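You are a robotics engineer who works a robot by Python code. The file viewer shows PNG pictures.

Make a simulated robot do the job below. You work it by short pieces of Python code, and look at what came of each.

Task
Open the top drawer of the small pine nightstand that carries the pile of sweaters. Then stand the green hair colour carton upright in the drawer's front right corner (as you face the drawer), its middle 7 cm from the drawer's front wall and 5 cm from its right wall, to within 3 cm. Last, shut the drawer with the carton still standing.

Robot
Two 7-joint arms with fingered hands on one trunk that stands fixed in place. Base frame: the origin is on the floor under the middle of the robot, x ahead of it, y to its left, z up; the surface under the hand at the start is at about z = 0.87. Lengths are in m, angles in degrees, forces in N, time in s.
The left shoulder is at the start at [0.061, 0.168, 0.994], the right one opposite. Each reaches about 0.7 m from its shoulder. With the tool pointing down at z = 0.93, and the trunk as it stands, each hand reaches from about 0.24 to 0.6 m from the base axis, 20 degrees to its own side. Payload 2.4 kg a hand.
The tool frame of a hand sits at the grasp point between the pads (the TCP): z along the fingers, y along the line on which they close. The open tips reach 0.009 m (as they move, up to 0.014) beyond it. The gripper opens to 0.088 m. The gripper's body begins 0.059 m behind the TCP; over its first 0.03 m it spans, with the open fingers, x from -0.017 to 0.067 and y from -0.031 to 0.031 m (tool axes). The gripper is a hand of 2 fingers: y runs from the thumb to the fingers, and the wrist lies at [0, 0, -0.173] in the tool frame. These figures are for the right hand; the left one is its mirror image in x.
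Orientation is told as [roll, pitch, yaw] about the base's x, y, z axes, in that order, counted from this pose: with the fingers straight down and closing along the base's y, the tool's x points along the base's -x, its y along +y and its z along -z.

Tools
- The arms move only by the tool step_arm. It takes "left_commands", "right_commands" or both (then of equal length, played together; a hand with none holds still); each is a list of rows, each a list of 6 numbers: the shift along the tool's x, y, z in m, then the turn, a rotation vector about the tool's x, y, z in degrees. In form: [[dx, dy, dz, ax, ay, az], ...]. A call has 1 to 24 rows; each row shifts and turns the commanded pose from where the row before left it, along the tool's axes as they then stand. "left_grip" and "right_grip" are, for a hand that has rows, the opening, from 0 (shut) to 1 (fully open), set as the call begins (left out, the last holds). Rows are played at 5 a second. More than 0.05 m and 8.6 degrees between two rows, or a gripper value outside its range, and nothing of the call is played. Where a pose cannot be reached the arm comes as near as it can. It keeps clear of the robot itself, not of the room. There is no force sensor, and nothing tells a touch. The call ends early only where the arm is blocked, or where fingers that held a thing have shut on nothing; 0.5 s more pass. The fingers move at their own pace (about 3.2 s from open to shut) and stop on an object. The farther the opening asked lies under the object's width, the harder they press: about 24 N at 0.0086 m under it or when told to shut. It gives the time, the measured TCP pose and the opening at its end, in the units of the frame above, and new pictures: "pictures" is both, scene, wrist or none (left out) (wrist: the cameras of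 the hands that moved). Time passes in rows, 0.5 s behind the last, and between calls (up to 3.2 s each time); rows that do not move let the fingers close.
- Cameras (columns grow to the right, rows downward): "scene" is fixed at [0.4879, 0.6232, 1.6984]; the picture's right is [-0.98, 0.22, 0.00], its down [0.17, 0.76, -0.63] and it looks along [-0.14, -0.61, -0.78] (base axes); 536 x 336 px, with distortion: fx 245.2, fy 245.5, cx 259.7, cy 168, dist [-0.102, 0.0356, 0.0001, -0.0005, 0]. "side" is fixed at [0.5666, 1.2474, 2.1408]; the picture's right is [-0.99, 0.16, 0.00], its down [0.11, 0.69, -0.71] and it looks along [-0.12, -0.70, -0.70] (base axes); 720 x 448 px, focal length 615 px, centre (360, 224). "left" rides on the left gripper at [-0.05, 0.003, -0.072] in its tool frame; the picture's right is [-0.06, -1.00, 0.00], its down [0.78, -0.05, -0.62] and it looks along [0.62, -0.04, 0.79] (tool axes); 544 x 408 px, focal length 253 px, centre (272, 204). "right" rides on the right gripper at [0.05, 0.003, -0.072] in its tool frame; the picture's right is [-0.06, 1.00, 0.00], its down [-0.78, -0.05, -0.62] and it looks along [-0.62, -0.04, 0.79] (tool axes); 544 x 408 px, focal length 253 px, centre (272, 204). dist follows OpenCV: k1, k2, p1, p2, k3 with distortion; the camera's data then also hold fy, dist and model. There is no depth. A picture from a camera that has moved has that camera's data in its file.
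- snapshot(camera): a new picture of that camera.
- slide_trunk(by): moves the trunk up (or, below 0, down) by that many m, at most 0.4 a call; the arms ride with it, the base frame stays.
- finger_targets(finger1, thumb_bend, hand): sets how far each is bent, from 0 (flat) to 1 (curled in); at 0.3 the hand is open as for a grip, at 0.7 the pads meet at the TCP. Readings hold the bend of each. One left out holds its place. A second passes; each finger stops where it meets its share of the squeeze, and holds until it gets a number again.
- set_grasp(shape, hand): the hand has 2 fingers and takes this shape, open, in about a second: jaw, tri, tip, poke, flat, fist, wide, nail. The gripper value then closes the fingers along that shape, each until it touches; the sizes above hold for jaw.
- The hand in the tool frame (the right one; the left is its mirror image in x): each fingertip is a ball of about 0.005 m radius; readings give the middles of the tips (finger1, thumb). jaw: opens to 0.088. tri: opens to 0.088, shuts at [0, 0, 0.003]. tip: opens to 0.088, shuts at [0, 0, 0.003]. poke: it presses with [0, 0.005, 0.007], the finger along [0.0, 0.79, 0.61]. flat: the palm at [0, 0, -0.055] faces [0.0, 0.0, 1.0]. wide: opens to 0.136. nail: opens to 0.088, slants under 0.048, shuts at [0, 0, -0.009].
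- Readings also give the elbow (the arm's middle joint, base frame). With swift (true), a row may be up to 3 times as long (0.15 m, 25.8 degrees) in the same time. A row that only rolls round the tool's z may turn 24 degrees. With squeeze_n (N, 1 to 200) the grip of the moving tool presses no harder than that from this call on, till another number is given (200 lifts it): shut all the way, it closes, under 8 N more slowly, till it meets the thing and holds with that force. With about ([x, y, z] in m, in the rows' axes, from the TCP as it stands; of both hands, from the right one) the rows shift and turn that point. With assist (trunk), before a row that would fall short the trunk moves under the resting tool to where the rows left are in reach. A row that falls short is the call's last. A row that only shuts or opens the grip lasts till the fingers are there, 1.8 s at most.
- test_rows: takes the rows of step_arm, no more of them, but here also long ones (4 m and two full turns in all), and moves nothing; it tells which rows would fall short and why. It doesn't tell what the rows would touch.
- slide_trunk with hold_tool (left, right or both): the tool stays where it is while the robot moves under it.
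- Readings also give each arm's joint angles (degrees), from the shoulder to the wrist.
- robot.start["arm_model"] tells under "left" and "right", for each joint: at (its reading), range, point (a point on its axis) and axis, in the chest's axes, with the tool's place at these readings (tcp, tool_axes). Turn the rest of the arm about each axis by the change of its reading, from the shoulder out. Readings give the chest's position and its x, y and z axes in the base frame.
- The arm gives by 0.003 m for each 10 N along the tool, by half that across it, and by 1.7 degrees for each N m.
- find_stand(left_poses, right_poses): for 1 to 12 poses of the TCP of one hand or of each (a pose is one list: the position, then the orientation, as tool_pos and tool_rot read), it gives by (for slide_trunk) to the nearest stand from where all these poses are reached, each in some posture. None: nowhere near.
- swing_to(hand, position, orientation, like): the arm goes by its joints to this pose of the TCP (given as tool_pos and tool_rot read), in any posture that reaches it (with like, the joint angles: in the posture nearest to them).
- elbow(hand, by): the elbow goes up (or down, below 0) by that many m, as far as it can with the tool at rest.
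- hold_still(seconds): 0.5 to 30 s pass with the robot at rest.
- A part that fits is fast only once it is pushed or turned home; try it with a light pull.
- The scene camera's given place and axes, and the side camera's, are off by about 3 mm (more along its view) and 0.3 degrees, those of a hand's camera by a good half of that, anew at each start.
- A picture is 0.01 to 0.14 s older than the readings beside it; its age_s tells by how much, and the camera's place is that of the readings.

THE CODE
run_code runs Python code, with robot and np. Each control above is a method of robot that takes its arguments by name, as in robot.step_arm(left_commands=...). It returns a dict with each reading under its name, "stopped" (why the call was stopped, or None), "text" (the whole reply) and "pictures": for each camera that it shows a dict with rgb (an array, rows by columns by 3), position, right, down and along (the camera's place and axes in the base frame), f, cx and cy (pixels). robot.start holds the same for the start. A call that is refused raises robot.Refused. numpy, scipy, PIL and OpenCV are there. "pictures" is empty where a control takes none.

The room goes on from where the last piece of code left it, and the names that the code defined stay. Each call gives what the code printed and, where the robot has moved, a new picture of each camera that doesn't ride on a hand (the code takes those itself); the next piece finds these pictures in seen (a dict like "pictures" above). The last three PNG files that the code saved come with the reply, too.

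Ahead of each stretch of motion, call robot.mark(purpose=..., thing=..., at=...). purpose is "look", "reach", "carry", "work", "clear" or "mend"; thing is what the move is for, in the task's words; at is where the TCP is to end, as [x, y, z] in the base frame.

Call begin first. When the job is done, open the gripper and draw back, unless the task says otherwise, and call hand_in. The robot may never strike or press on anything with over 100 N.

Request:
begin()

```text
The code runs in /workdir/runs/start0.
clock: 0.0
left_tool_pos: [0.3369, 0.2364, 1.1278]
left_tool_rot: [0.0, 0.2, 0.0]
left_opening: 0.088
left_shape: jaw
left_bend: [0.3, 0.3]
left_fingertips: [[0.0001, 0.0495, 0.0031], [-0.0005, -0.0495, 0.0028]]
left_joint angles: [168.8, 46.7, -122.2, 86.3, 132.9, -115.3, 126.1]
left_elbow: [0.145, 0.3497, 1.1806]
right_tool_pos: [0.3426, -0.101, 1.1409]
right_tool_rot: [-0.1, 0.0, 0.1]
right_opening: 0.0878
right_shape: jaw
right_bend: [0.3, 0.3]
right_fingertips: [[-0.0005, 0.0489, 0.004], [-0.0003, -0.0495, 0.0035]]
right_joint angles: [152.9, 30.0, -96.7, 81.7, 134.9, -115.2, -30.7]
right_elbow: [0.2121, -0.2782, 1.1922]
trunk travel left (down, up): [-0.226, 0.624]
chest position: [0.0449, 0.0003, 0.9967]
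chest axes: [[0.9858, 0.0001, -0.1681], [-0.0002, 1.0, -0.0005], [0.1681, 0.0005, 0.9858]]
at 0 s; pictures: scene, side
```

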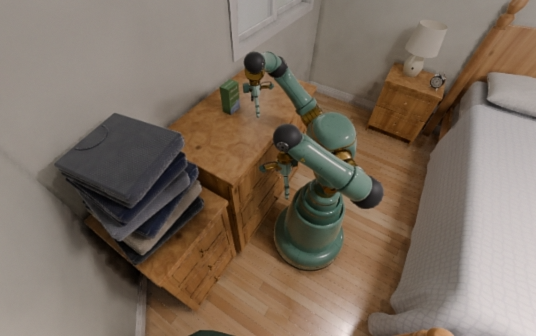

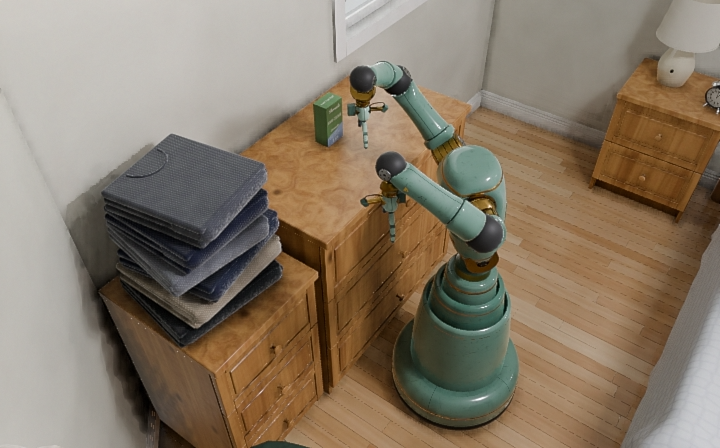

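```python
import numpy as np, cv2, json
from PIL import Image
print(robot.start.keys())
print(robot.start['text'])
print(json.dumps(robot.start['arm_model'],default=str))
P={}
for c in ['scene','side','left','right']:
    r=robot.snapshot(camera=c)
    P[c]=r['pictures'][c]
    print(c,{k:v for k,v in P[c].items() if k!='rgb'})
def save(p,name,box=None,s=3):
    im=Image.fromarray(np.asarray(p['rgb']).astype(np.uint8))
    if box: im=im.crop(box)
    im=im.resize((im.width*s,im.height*s),Image.BICUBIC); im.save(name)
save(P['side'],'a.png',(80,60,480,448),3)
save(P['left'],'b.png',None,2)
save(P['right'],'c.png',None,2)
```

```text
dict_keys(['stopped', 'text', 'clock', 'left_tool_pos', 'left_tool_rot', 'left_opening', 'left_shape', 'left_bend', 'left_fingertips', 'left_joint angles', 'left_elbow', 'right_tool_pos', 'right_tool_rot', 'right_opening', 'right_shape', 'right_bend', 'right_fingertips', 'right_joint angles', 'right_elbow', 'trunk travel left (down, up)', 'chest position', 'chest axes', 'pictures', 'arm_model'])
clock: 0.0
left_tool_pos: [0.3369, 0.2364, 1.1278]
left_tool_rot: [0.0, 0.2, 0.0]
left_opening: 0.088
left_shape: jaw
left_bend: [0.3, 0.3]
left_fingertips: [[0.0001, 0.0495, 0.0031], [-0.0005, -0.0495, 0.0028]]
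left_joint angles: [168.8, 46.7, -122.2, 86.3, 132.9, -115.3, 126.1]
left_elbow: [0.145, 0.3497, 1.1806]
right_tool_pos: [0.3426, -0.101, 1.1409]
right_tool_rot: [-0.1, 0.0, 0.1]
right_opening: 0.0878
right_shape: jaw
right_bend: [0.3, 0.3]
right_fingertips: [[-0.0005, 0.0489, 0.004], [-0.0003, -0.0495, 0.0035]]
right_joint angles: [152.9, 30.0, -96.7, 81.7, 134.9, -115.2, -30.7]
right_elbow: [0.2121, -0.2782, 1.1922]
trunk travel left (down, up): [-0.226, 0.624]
chest position: [0.0449, 0.0003, 0.9967]
chest axes: [[0.9858, 0.0001, -0.1681], [-0.0002, 1.0, -0.0005], [0.1681, 0.0005, 0.9858]]
{"left": {"at": [168.84, 46.66, -122.22, 86.27, 132.87, -115.29, 126.07], "range": [[-66.0, 170.0], [-23.0, 147.0], [-147.0, 147.0], [2.0, 144.0], [-164.0, 164.0], [-115.0, 115.0], [-172.0, 172.0]], "point": [[0.0166, 0.1032, 0.0], [0.0166, 0.1673, 0.0001], [0.0272, 0.2263, 0.0548], [0.0695, 0.348, 0.1961], [0.1237, 0.3264, 0.2573], [0.2336, 0.2361, 0.3498], [0.243, 0.2361, 0.2956]], "axis": [[0.0001, -1.0, -0.0005], [-0.9817, -0.0002, 0.1903], [-0.1305, -0.727, -0.6741], [0.7567, 0.3662, -0.5415], [-0.6477, 0.5322, -0.5452], [-0.5798, -0.8086, -0.1006], [-0.1702, -0.0005, 0.9854]], "slides": [false, false, false, false, false, false, false], "tcp": [0.2631, 0.2362, 0.1792], "tool_axes": [[-0.9854, -0.0003, -0.1702], [-0.0004, 1.0, 0.0005], [0.1702, 0.0005, -0.9854]]}, "right": {"at": [152.93, 29.98, -96.72, 81.72, 134.94, -115.16, -30.67], "range": [[-66.0, 170.0], [-23.0, 147.0], [-147.0, 147.0], [2.0, 144.0], [-164.0, 164.0], [-115.0, 115.0], [-172.0, 172.0]], "point": [[0.0166, -0.1042, -0.0001], [0.0166, -0.1683, -0.0001], [0.0484, -0.2089, 0.0626], [0.1316, -0.2799, 0.2195], [0.1714, -0.2346, 0.2787], [0.2362, -0.1024, 0.3631], [0.2456, -0.1024, 0.3089]], "axis": [[0.0001, -1.0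, -0.0005], [0.892, 0.0003, -0.4521], [0.3916, -0.5, 0.7724], [-0.8594, 0.1011, 0.5012], [0.3816, 0.7792, 0.4973], [0.8479, -0.5093, 0.1472], [0.1708, -0.0004, -0.9853]], "slides": [false, false, false, false, false, false, false], "tcp": [0.2657, -0.1025, 0.1925], "tool_axes": [[-0.9853, -0.0009, -0.1708], [-0.0008, 1.0, -0.0006], [0.1708, -0.0004, -0.9853]]}}
scene {'position': array([0.4879, 0.6232, 1.6984]), 'right': array([-0.9752,  0.2214,  0.    ]), 'down': array([ 0.1722,  0.7582, -0.6289]), 'along': array([-0.1393, -0.6133, -0.7775]), 'f': 245.2, 'cx': 259.7, 'cy': 168.0, 'fy': 245.5, 'dist': array([-1.02e-01,  3.56e-02,  1.00e-04, -5.00e-04,  0.00e+00]), 'model': 'radial', 'age_s': 0.083}
side {'position': array([0.5666, 1.2474, 2.1408]), 'right': array([-0.9869,  0.161 ,  0.    ]), 'down': array([ 0.1127,  0.6909, -0.7141]), 'along': array([-0.115 , -0.7048, -0.7   ]), 'f': 615.4, 'cx': 360.0, 'cy': 224.0, 'age_s': 0.092}
left {'position': array([0.3882, 0.241 , 1.1984]), 'right': array([ 6.30e-02, -9.98e-01, -3.00e-04]), 'down': array([-0.7838, -0.0497,  0.619 ]), 'along': array([-0.6178, -0.0387, -0.7855]), 'f': 253.3, 'cx': 272.0, 'cy': 204.0, 'age_s': 0.046}
right {'position': array([ 0.2931, -0.0986,  1.2117]), 'right': array([ 0.0607,  0.9982, -0.0012]), 'down': array([ 0.7847, -0.0469,  0.6181]), 'along': array([ 0.6169, -0.0385, -0.7861]), 'f': 253.3, 'cx': 272.0, 'cy': 204.0, 'age_s': 0.032}
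at 0 s; pictures: a.png, b.png, c.png
```

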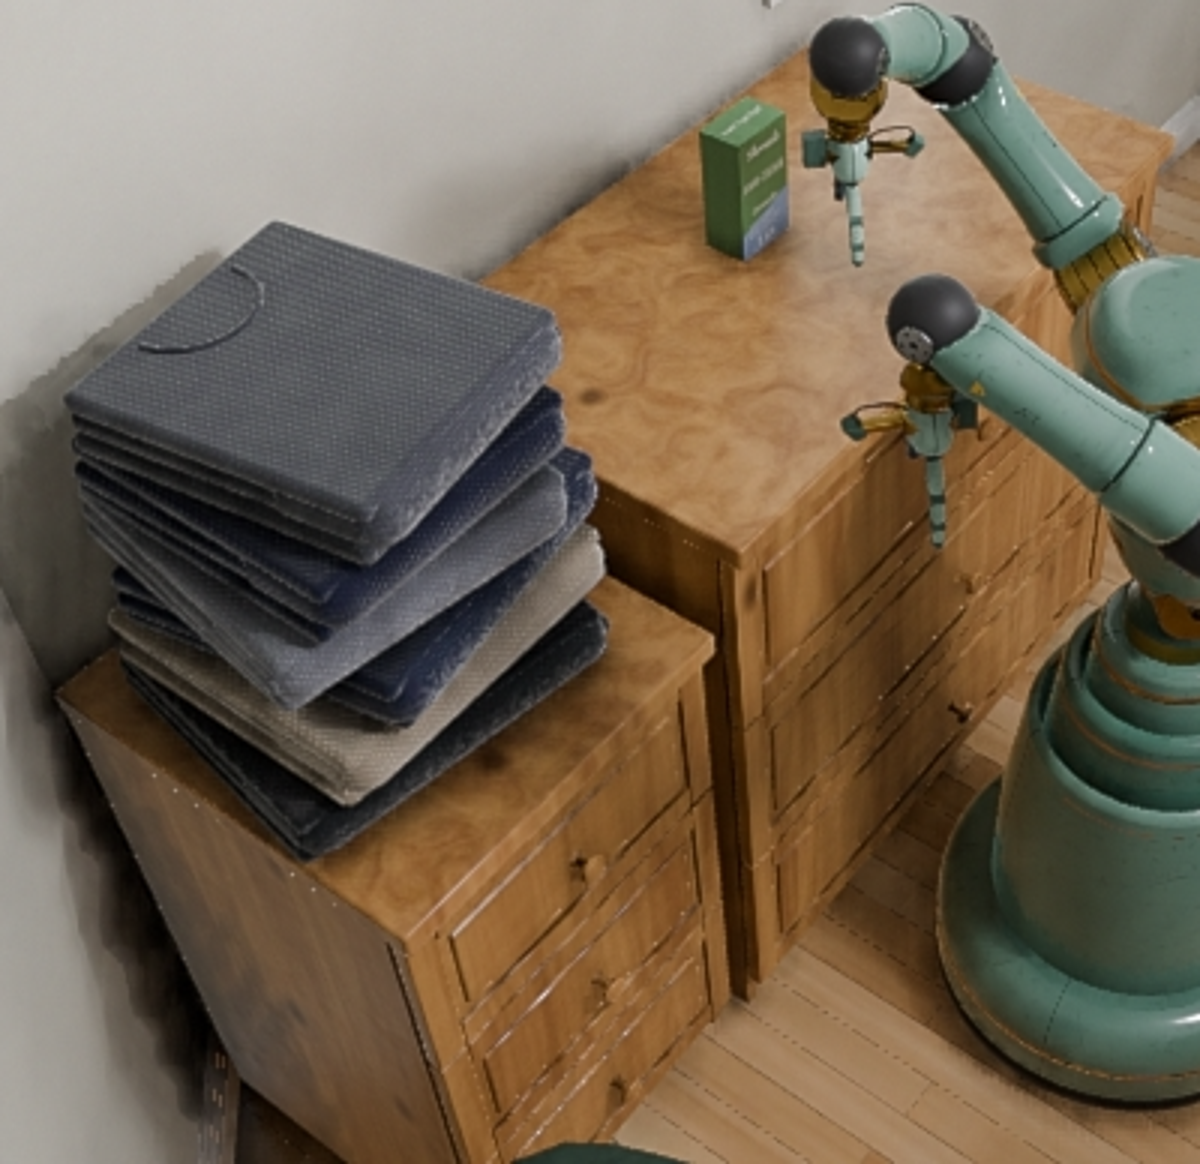

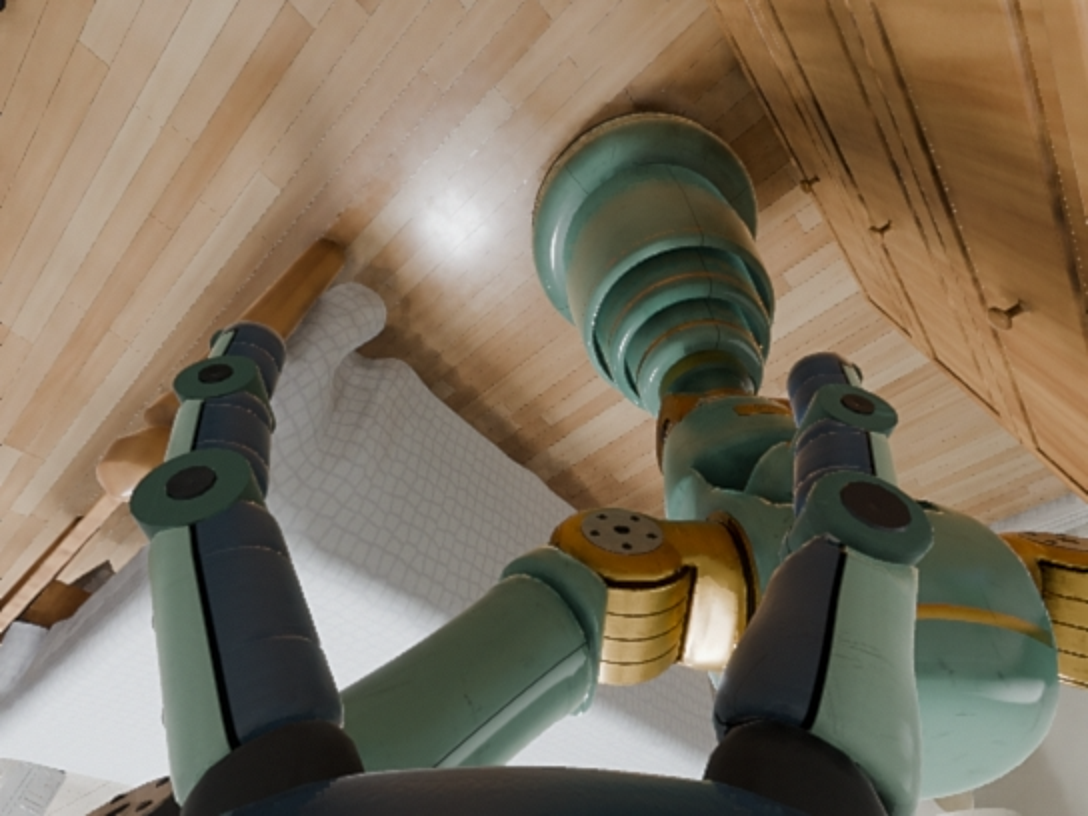

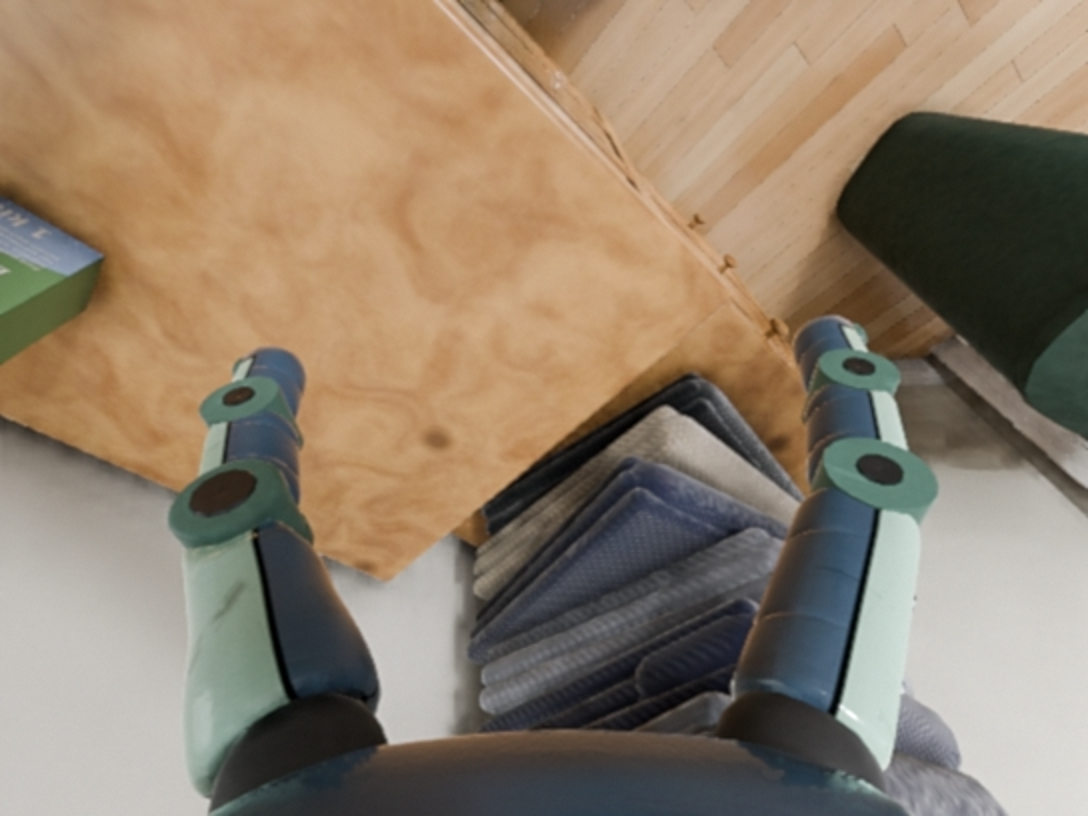

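```python
from PIL import ImageDraw
def ray(p,uv):
    u,v=uv
    fx=p['f']; fy=p.get('fy',fx)
    if 'dist' in p and p['dist'] is not None:
        K=np.array([[fx,0,p['cx']],[0,fy,p['cy']],[0,0,1.]])
        x,y=cv2.undistortPointsIter(np.array([[[u,v]]],float),K,np.array(p['dist'],float),None,None,(3,100,1e-9))[0,0]
    else: x,y=(u-p['cx'])/fx,(v-p['cy'])/fy
    d=np.array(p['along'])+x*np.array(p['right'])+y*np.array(p['down'])
    return np.array(p['position'],float),d/np.linalg.norm(d)
def proj(p,X):
    d=np.array(X,float)-p['position']; z=d@p['along']; x=d@p['right']/z; y=d@p['down']/z
    if 'dist' in p and p['dist'] is not None:
        k1,k2,p1,p2,k3=p['dist']; r=x*x+y*y; s=1+k1*r+k2*r*r+k3*r**3
        x,y=x*s+2*p1*x*y+p2*(r+2*x*x), y*s+p1*(r+2*y*y)+2*p2*x*y
    return np.array([p['cx']+p['f']*x,p['cy']+p.get('fy',p['f'])*y])
def tri(*obs):
    A=np.zeros((3,3));b=np.zeros(3)
    for p,uv in obs:
        o,d=ray(p,uv);M=np.eye(3)-np.outer(d,d);A+=M;b+=M@o
    X=np.linalg.solve(A,b)
    return X,[np.round(proj(p,X)-uv,1) for p,uv in obs]
def onz(p,uv,z):
    o,d=ray(p,uv);return o+d*(z-o[2])/d[2]
def zoom(p,name,box,s=8,step=10,pts=(),gain=1.0):
    a=np.asarray(p['rgb']).astype(float)
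    if gain!=1: a=255*(a/255)**(1/gain)
    im=Image.fromarray(np.clip(a,0,255).astype(np.uint8)).crop(box)
    im=im.resize((im.width*s,im.height*s),Image.BICUBIC);d=ImageDraw.Draw(im)
    for x in range(-(-box[0]//step)*step,box[2],step):
        X=(x-box[0]+.5)*s;d.line([X,0,X,8],fill='yellow');d.text((X+2,8),str(x),fill='yellow')
        for y in range(-(-box[1]//step)*step,box[3],step):
            Y=(y-box[1]+.5)*s; d.ellipse([X-1,Y-1,X+1,Y+1],fill='cyan')
    for y in range(-(-box[1]//step)*step,box[3],step):
        Y=(y-box[1]+.5)*s;d.line([0,Y,8,Y],fill='yellow');d.text((10,Y-4),str(y),fill='yellow')
    for q in pts:
        u,v=proj(p,q);X=(u-box[0]+.5)*s;Y=(v-box[1]+.5)*s;d.ellipse([X-3,Y-3,X+3,Y+3],outline='red')
    im.save(name)
def avg(c,n=6):
    ps=[robot.snapshot(camera=c)['pictures'][c] for i in range(n)]
    p=dict(ps[-1]);p['rgb']=np.mean([np.asarray(q['rgb']).astype(float) for q in ps],0);return p
for c in P: P[c]=avg(c)
zoom(P['side'],'a.png',(290,75,380,165),10)
zoom(P['scene'],'b.png',(200,65,270,135),12)
zoom(P['scene'],'c.png',(130,160,290,320),7)
```

```text
at 0 s; pictures: a.png, b.png, c.png
```

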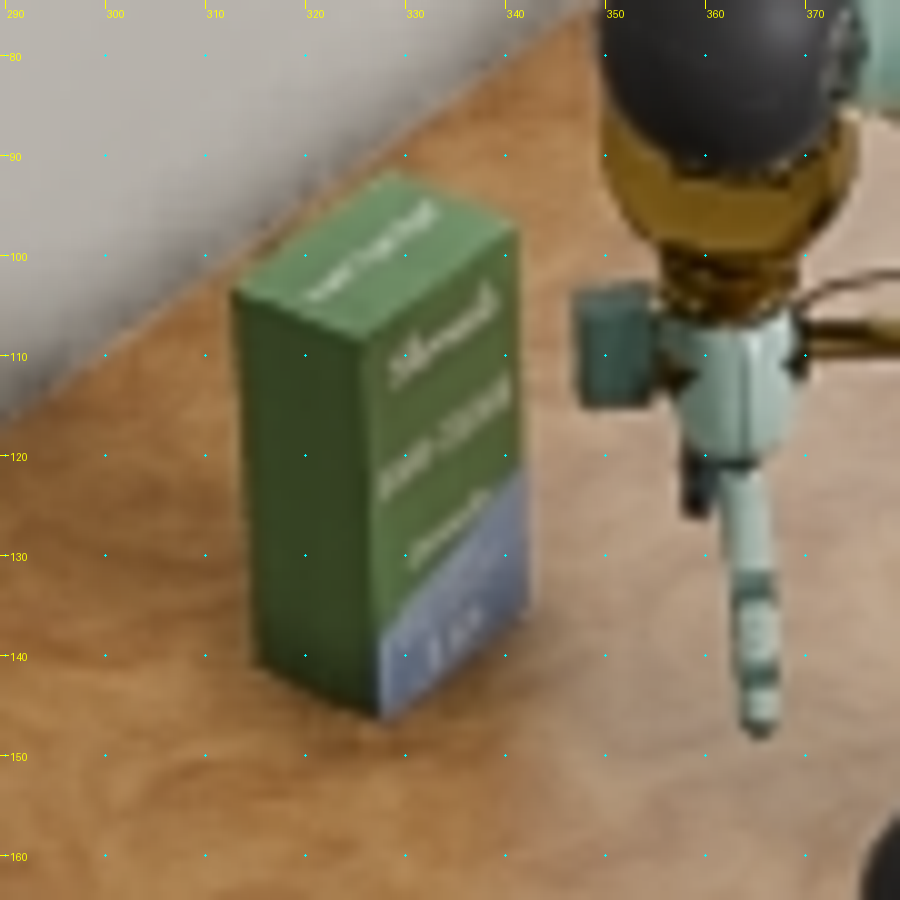

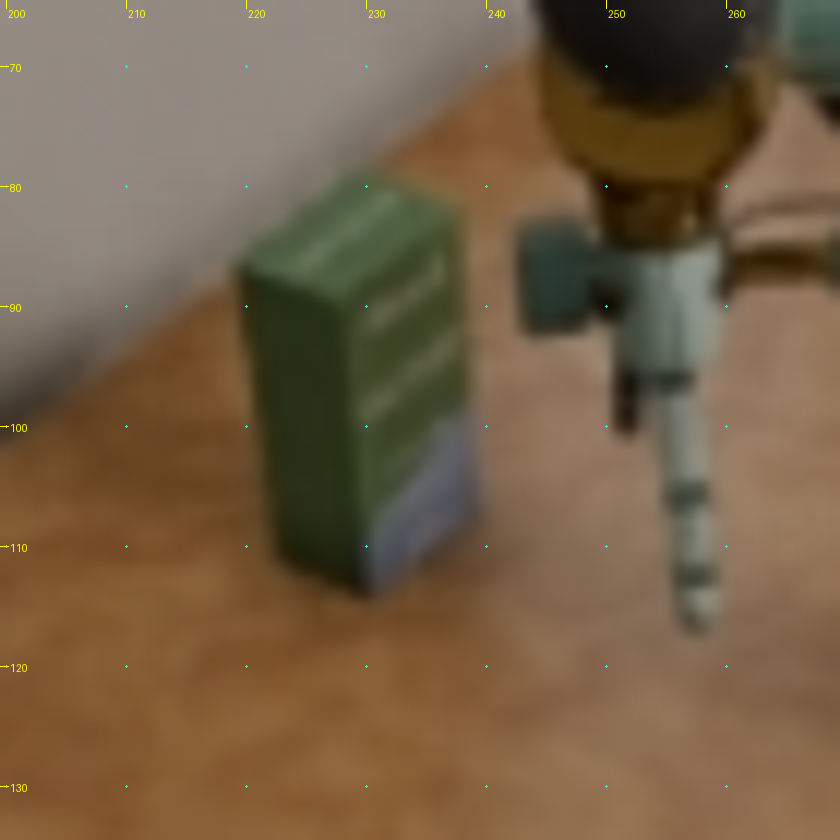

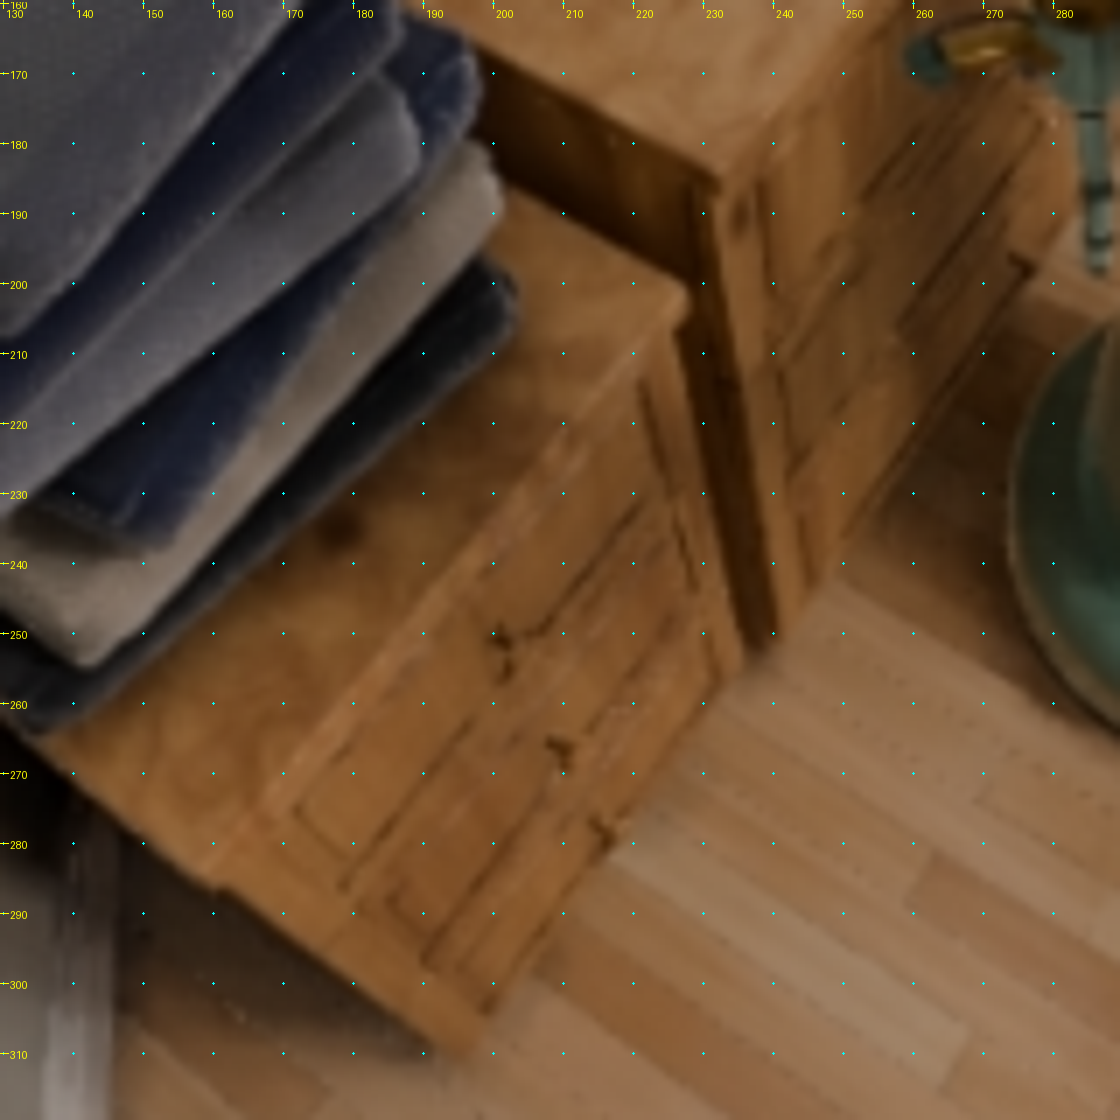

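```python
zoom(P['side'],'a.png',(190,230,370,448),5)
zoom(P['right'],'b.png',(300,70,440,210),7)
zoom(P['right'],'c.png',(0,80,120,220),7)
```

```text
at 0 s; pictures: a.png, b.png, c.png
```

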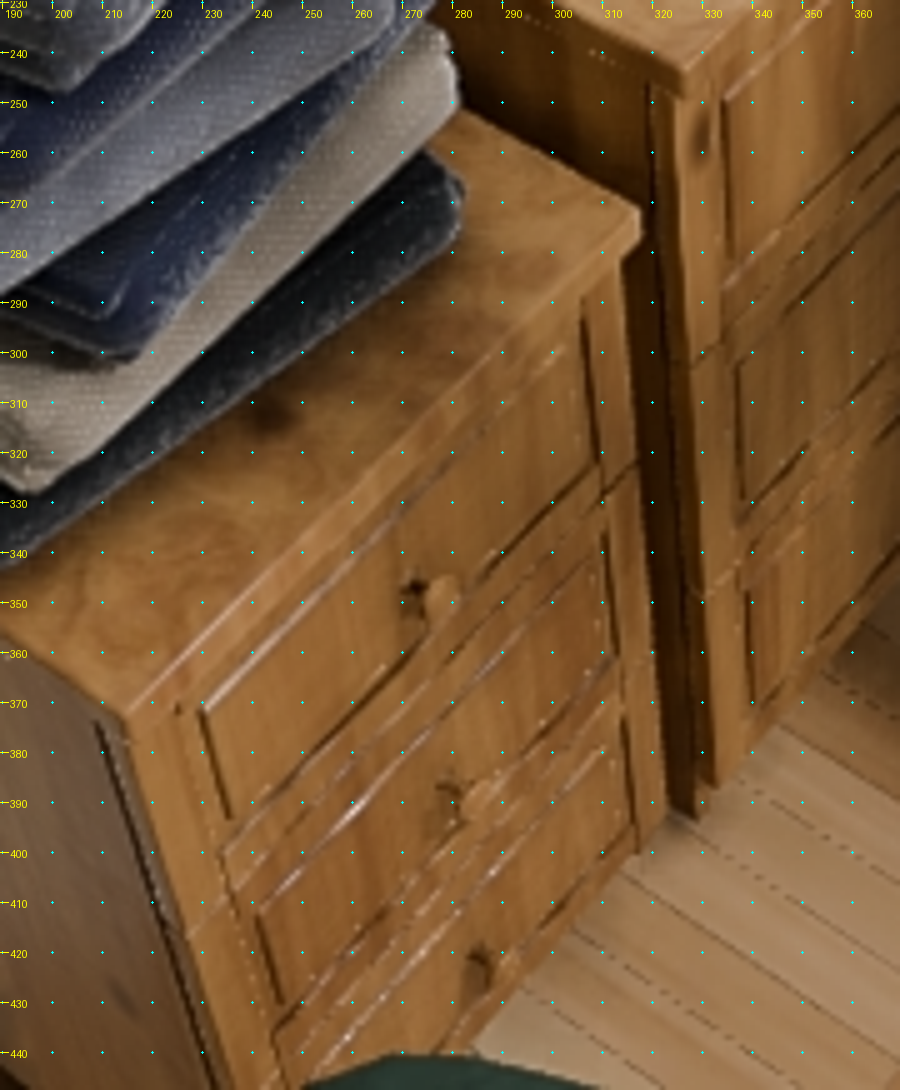

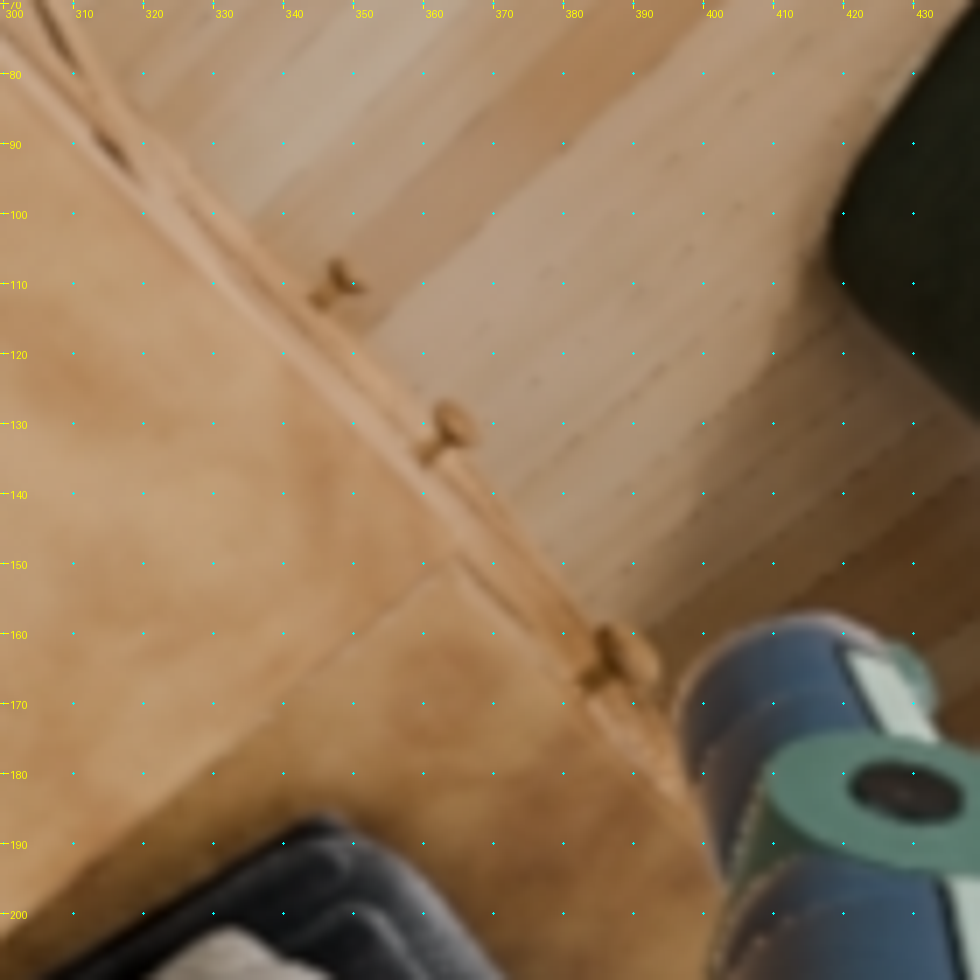

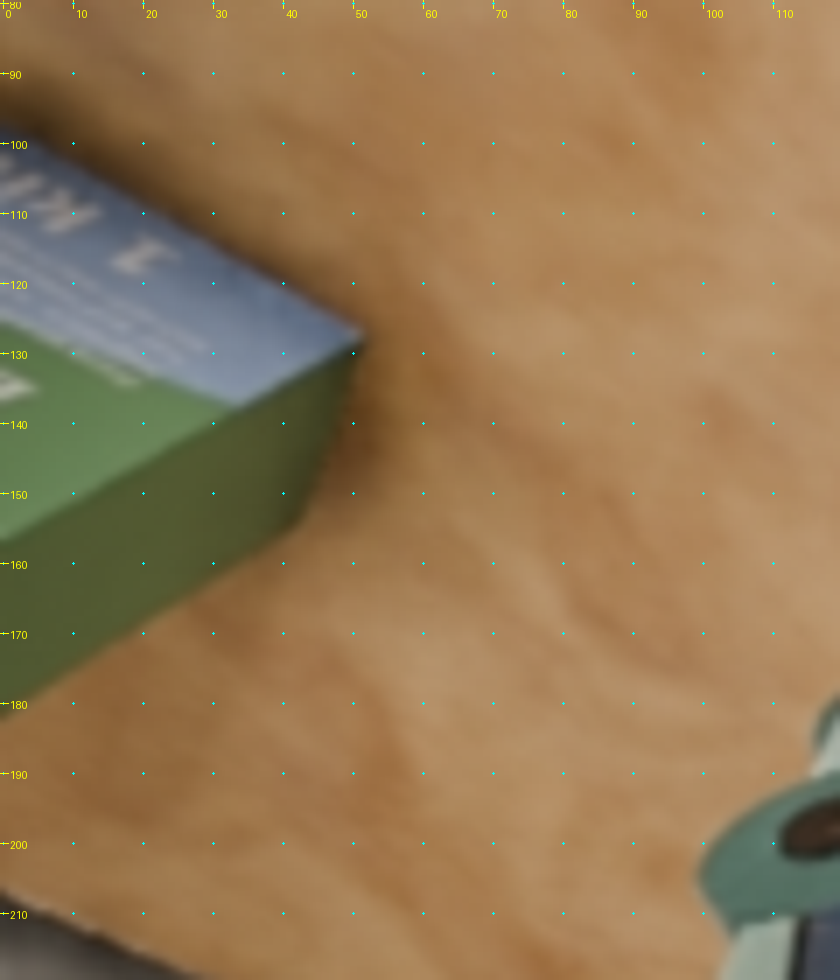

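```python
np.set_printoptions(precision=4,suppress=True,linewidth=150)
S,C,R_,L_=P['side'],P['scene'],P['right'],P['left']
def T(name,*o):
    X,e=tri(*o);print(name,X,e);return X
cb1=T('carton bottom near',(S,(327.8,146.5)),(C,(230.3,114.3)),(R_,(51.8,127.5)))
cb2=T('carton bottom left',(S,(315,141)),(C,(222.5,111)),(R_,(42,154.5)))
cb3=T('carton bottom right',(S,(343,135.3)),(C,(239.8,107)))
ct1=T('top near',(S,(325.6,108.3)),(C,(228,89.7)))
ct2=T('top left',(S,(312.6,103.3)),(C,(219,86.5)))
ct3=T('top right',(S,(341.3,96.8)),(C,(238,82)))
ct4=T('top far',(S,(328.4,91.6)),(C,(229.4,78.8)))
d1=T('dresser corner',(S,(326,243.7)),(C,(232,184.5)),(R_,(363,150)))
n1=T('ns right',(S,(317.5,271)),(C,(227.5,200.5)))
n2=T('ns left',(S,(214.5,372)),(C,(157.5,283.5)))
k1=T('knob1',(S,(278,348.5)),(C,(204.5,253)),(R_,(389,163.5)))
k2=T('knob2',(S,(285,389.5)),(C,(212,267)),(R_,(364.5,130)))
k3=T('knob3',(S,(290,423.5)),(C,(217.5,278.5)),(R_,(349.5,108.5)))
T('knot ns',(S,(243,312.5)),(C,(177.5,235)),(R_,(389,221)))
T('ns floor right',(S,(322.5,394)),(C,(235.5,255)))
for z in (0.87,):
    for uv in [(327.8,146.5),(315,141),(343,135.3)]: print(onz(S,uv,z))
    for uv in [(51.8,127.5),(42,154.5),(0,97)]: print(onz(R_,uv,z))
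    for uv in [(218,0),(300,80),(363,150),(300,203),(192,291),(0,207)]: print(onz(R_,uv,z))
zoom(P['side'],'a.png',(250,325,305,375),16)
zoom(P['scene'],'b.png',(40,100,300,336),4,20)
zoom(P['side'],'c.png',(80,110,330,380),4,20)
```

```text
carton bottom near [ 0.408  -0.4093  0.8774] [array([-0.6,  0.1]), array([0.8, 0.4]), array([-1.7,  1.8])]
carton bottom left [ 0.4461 -0.4486  0.8762] [array([-0.3,  0.1]), array([0.5, 0.4]), array([-1.5,  1.2])]
carton bottom right [ 0.365  -0.3399  0.97  ] [array([-0.7, -0.2]), array([0.5, 0.1])]
top near [ 0.4125 -0.3631  1.0602] [array([-0.1,  0.2]), array([ 0.1, -0.1])]
top left [ 0.4513 -0.3656  1.0811] [array([-0.1,  0.1]), array([ 0.1, -0.1])]
top right [ 0.3453 -0.5047  1.0055] [array([-0.4,  0. ]), array([ 0.3, -0. ])]
top far [ 0.3904 -0.4781  1.0463] [array([-0.3,  0.1]), array([ 0.2, -0.1])]
dresser corner [0.469  0.0264 0.8656] [array([-1. , -0.2]), array([ 0.3, -0.1]), array([ 0.6, -1.1])]
ns right [0.4989 0.0351 0.7624] [array([-0.7, -0.2]), array([0.5, 0.1])]
ns left [0.8001 0.333  0.7627] [array([-1.4, -0.7]), array([1.1, 0.4])]
knob1 [0.6412 0.1912 0.6176] [array([-1.2,  0.6]), array([ 0.6, -0.7]), array([ 0.5, -0.2])]
knob2 [0.6408 0.1894 0.3917] [array([-1.4, -0.4]), array([0.9, 0.1]), array([-0. ,  0.1])]
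knob3 [0.6417 0.1912 0.1716] [array([-1.1, -0.1]), array([1. , 0.1]), array([-0.2,  0.6])]
knot ns [0.7206 0.1546 0.7607] [array([-0.4,  0.2]), array([1.3, 0.3]), array([-0.8,  1.7])]
ns floor right [0.5161 0.031  0.059 ] [array([-1.2, -0.1]), array([0.7, 0. ])]
[ 0.4051 -0.4195  0.87  ]
[ 0.4444 -0.4572  0.87  ]
[ 0.3453 -0.4741  0.87  ]
[ 0.4081 -0.4123  0.87  ]
[ 0.4472 -0.4516  0.87  ]
[ 0.3651 -0.4549  0.87  ]
[ 0.2856 -0.1554  0.87  ]
[ 0.3683 -0.0688  0.87  ]
[0.4685 0.0242 0.87  ]
[ 0.5619 -0.0674  0.87  ]
[ 0.8099 -0.319   0.87  ]
[ 0.5397 -0.5869  0.87  ]
at 0 s; pictures: a.png, b.png, c.png
```

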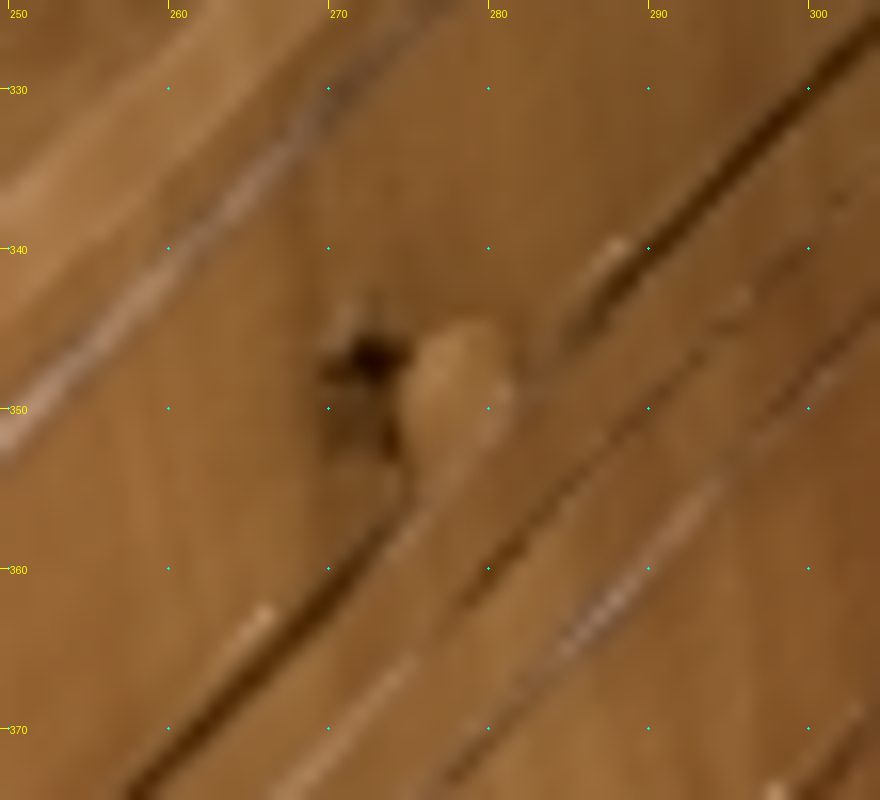

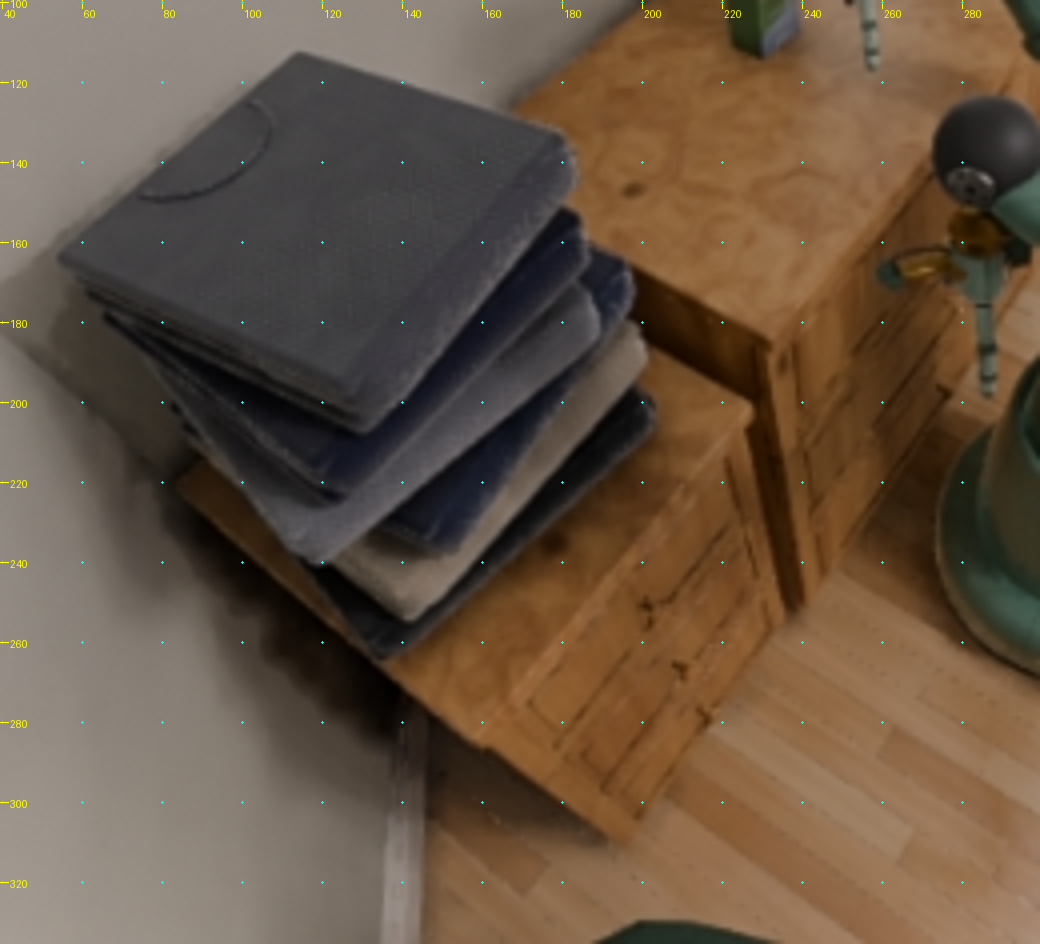

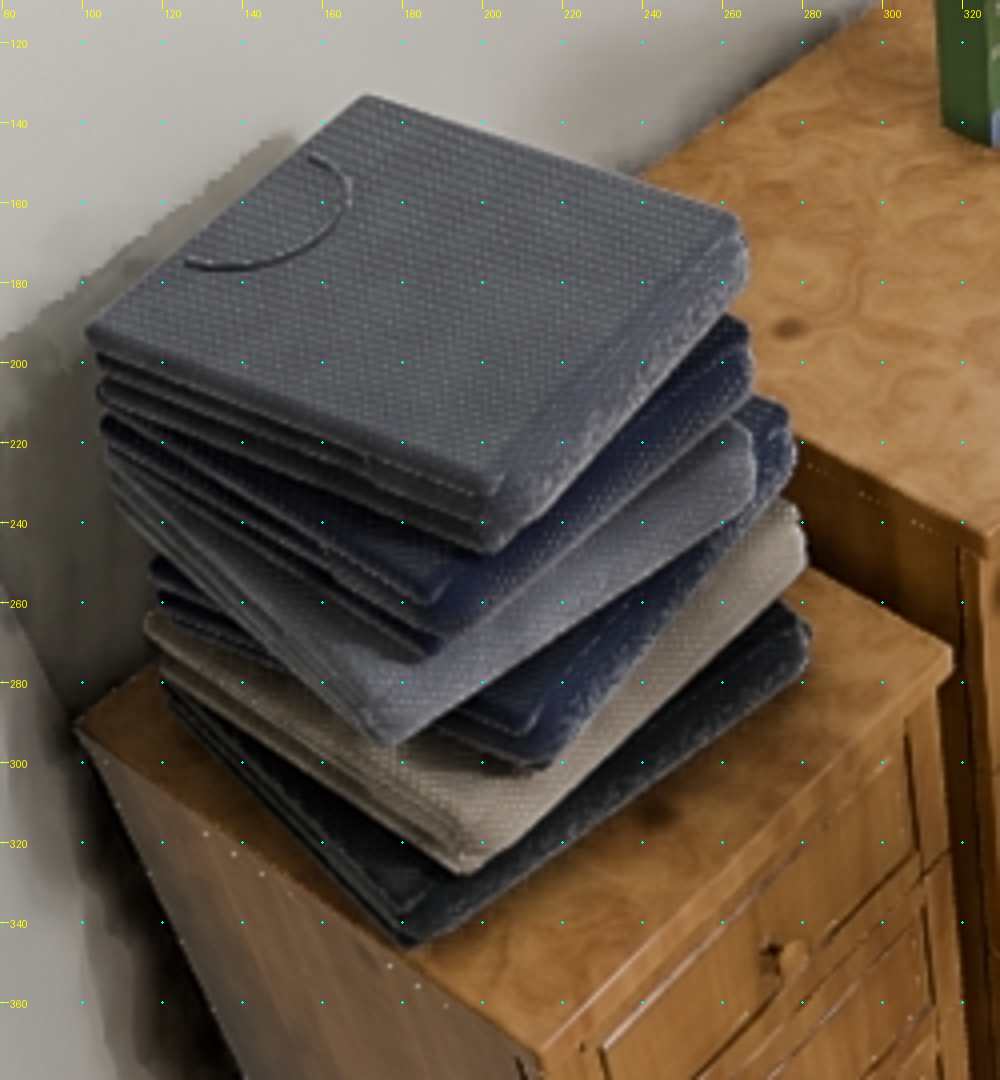

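```python
from scipy.spatial.transform import Rotation as Rot, Slerp
R0=np.diag([-1.,1,-1])
def rpy2R(r): return Rot.from_euler('xyz',r,degrees=True).as_matrix()@R0
def R2rpy(R): return Rot.from_matrix(R@R0.T).as_euler('xyz',degrees=True)
def frame(z,y):
    z=np.array(z,float);z/=np.linalg.norm(z);y=np.array(y,float);y-=z*(y@z);y/=np.linalg.norm(y)
    return np.c_[np.cross(y,z),y,z]
def pose(p,R): return [float(a) for a in list(p)+list(R2rpy(R))]
U=np.array([1,1,0])/2**.5; N=np.array([-1,1,0])/2**.5; Z=np.array([0,0,1.])
# carton height
for b,uv in [((0.408,-0.413),(325.6,108.3)),((0.446,-0.452),(312.6,103.3)),((0.348,-0.469),(341.3,96.8))]:
    o,d=ray(S,uv); t=((np.array(b)-o[:2])@d[:2])/(d[:2]@d[:2]); print(o+t*d)
for tilt in (0,20,35,50,70):
  for sg in (1,-1):
    z=-N*np.cos(np.radians(tilt))-Z*np.sin(np.radians(tilt))
    R=frame(z,sg*U)
    r=robot.find_stand(left_poses=[pose(k1,R),pose(k1+0.22*N,R)])
    print(tilt,sg,r['text'])
for x in (0.5,0.6,0.65,0.7,0.75,0.8):
    for z in (0.8,0.6,0.4):
        print(x,z,robot.find_stand(left_poses=[[x,0.168,z,0,0,0]])['text'])
```

```text
[ 0.4072 -0.4129  1.0275]
[ 0.4449 -0.4519  1.0249]
[ 0.3485 -0.4691  1.0286]
code5:18: UserWarning: Gimbal lock detected. Setting third angle to zero since it is not possible to uniquely determine all angles.
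  r=robot.find_stand(left_poses=[pose(k1,R),pose(k1+0.22*N,R)])
0 1 by: -0.2
0 -1 by: -0.2
20 1 by: -0.2
20 -1 by: -0.2
35 1 by: -0.2
35 -1 by: -0.2
50 1 by: -0.2
50 -1 by: -0.2
70 1 by: -0.2
70 -1 by: -0.2
0.5 0.8 by: -0.1
0.5 0.6 by: -0.2
0.5 0.4 by: -0.2
0.6 0.8 by: None
0.6 0.6 by: -0.2
0.6 0.4 by: None
0.65 0.8 by: None
0.65 0.6 by: None
0.65 0.4 by: None
0.7 0.8 by: None
0.7 0.6 by: None
0.7 0.4 by: None
0.75 0.8 by: None
0.75 0.6 by: None
0.75 0.4 by: None
0.8 0.8 by: None
0.8 0.6 by: None
0.8 0.4 by: None
at 0 s; pictures: scene, side
```

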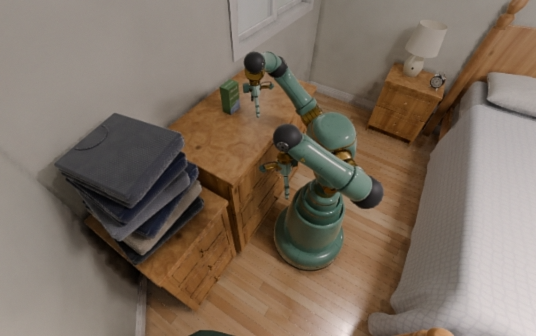

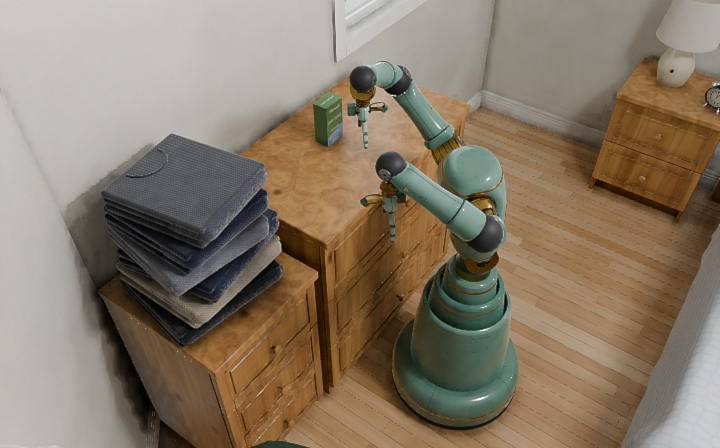

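```python
import warnings;warnings.filterwarnings('ignore')
AM=robot.start['arm_model']
def rotm(a,t):
    a=a/np.linalg.norm(a);K=np.array([[0,-a[2],a[1]],[a[2],0,-a[0]],[-a[1],a[0],0]]);return np.eye(3)+np.sin(t)*K+(1-np.cos(t))*K@K
MM={h:dict(at=np.array(AM[h]['at']),pt=np.array(AM[h]['point']),ax=np.array(AM[h]['axis']),tcp=np.array(AM[h]['tcp']),R=np.array(AM[h]['tool_axes']).T,rng=np.array(AM[h]['range'])) for h in AM}
def chest(r): return np.array(r['chest position']),np.array(r['chest axes']).T
def fk(h,q,ch):
    m=MM[h];Rr=ch[1].copy();t=ch[0].copy();pts=[];axs=[]
    for i in range(7):
        pts.append(Rr@m['pt'][i]+t);axs.append(Rr@m['ax'][i])
        Ri=rotm(m['ax'][i],np.radians(q[i]-m['at'][i]))
        t=t+Rr@(m['pt'][i]-Ri@m['pt'][i]);Rr=Rr@Ri
    return Rr@m['tcp']+t,Rr@m['R'],np.array(pts),np.array(axs)
ch0=chest(robot.start)
for h in AM:
    p,R,pts,axs=fk(h,robot.start[h+'_joint angles'],ch0);print(p,R2rpy(R));print(pts)
    print(np.linalg.norm(pts[3]-pts[1]),np.linalg.norm(pts[5]-pts[3]))
import time
t0=time.time()
for z in (0.35,0.4,0.5,0.6,0.7,0.8,0.9,1.0):
    print(z,[(x,robot.find_stand(left_poses=[[x,0.168,z,0,0,0]])['by']) for x in (0.4,0.45,0.5,0.53,0.56,0.59,0.62,0.65)])
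print(time.time()-t0)
```

```text
[0.3343 0.2366 1.1288] [-0.0363 -0.062   0.0271]
[[0.0612 0.1035 0.9939]
 [0.0612 0.1676 0.9939]
 [0.0809 0.2267 1.046 ]
 [0.1464 0.3485 1.178 ]
 [0.2101 0.327  1.2292]
 [0.3341 0.2367 1.3019]
 [0.3342 0.2367 1.2469]]
0.2717852629161232 0.2511543566670011
[ 0.3393 -0.1023  1.1418] [-0.0638 -0.15    0.0644]
[[ 0.0613 -0.1039  0.9939]
 [ 0.0613 -0.168   0.9939]
 [ 0.1032 -0.2086  1.0503]
 [ 0.2117 -0.2796  1.191 ]
 [ 0.2609 -0.2343  1.2427]
 [ 0.3389 -0.1021  1.315 ]
 [ 0.3391 -0.1021  1.26  ]]
0.2718621253431295 0.2511342687588338
0.35 [(0.4, -0.2), (0.45, -0.2), (0.5, -0.2), (0.53, None), (0.56, None), (0.59, None), (0.62, None), (0.65, None)]
0.4 [(0.4, -0.2), (0.45, -0.2), (0.5, -0.2), (0.53, -0.2), (0.56, None), (0.59, None), (0.62, None), (0.65, None)]
0.5 [(0.4, -0.1), (0.45, -0.2), (0.5, -0.2), (0.53, -0.2), (0.56, -0.2), (0.59, -0.2), (0.62, None), (0.65, None)]
0.6 [(0.4, 0.0), (0.45, -0.1), (0.5, -0.2), (0.53, -0.2), (0.56, -0.2), (0.59, -0.2), (0.62, None), (0.65, None)]
0.7 [(0.4, 0.0), (0.45, 0.0), (0.5, -0.1), (0.53, -0.2), (0.56, -0.2), (0.59, -0.2), (0.62, None), (0.65, None)]
0.8 [(0.4, 0.0), (0.45, 0.0), (0.5, -0.1), (0.53, -0.1), (0.56, -0.1), (0.59, None), (0.62, None), (0.65, None)]
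0.9 [(0.4, 0.0), (0.45, 0.0), (0.5, 0.0), (0.53, 0.0), (0.56, None), (0.59, None), (0.62, None), (0.65, None)]
1.0 [(0.4, 0.0), (0.45, 0.1), (0.5, 0.1), (0.53, 0.1), (0.56, None), (0.59, None), (0.62, None), (0.65, None)]
5.095149517059326
at 0 s; pictures: scene, side
```

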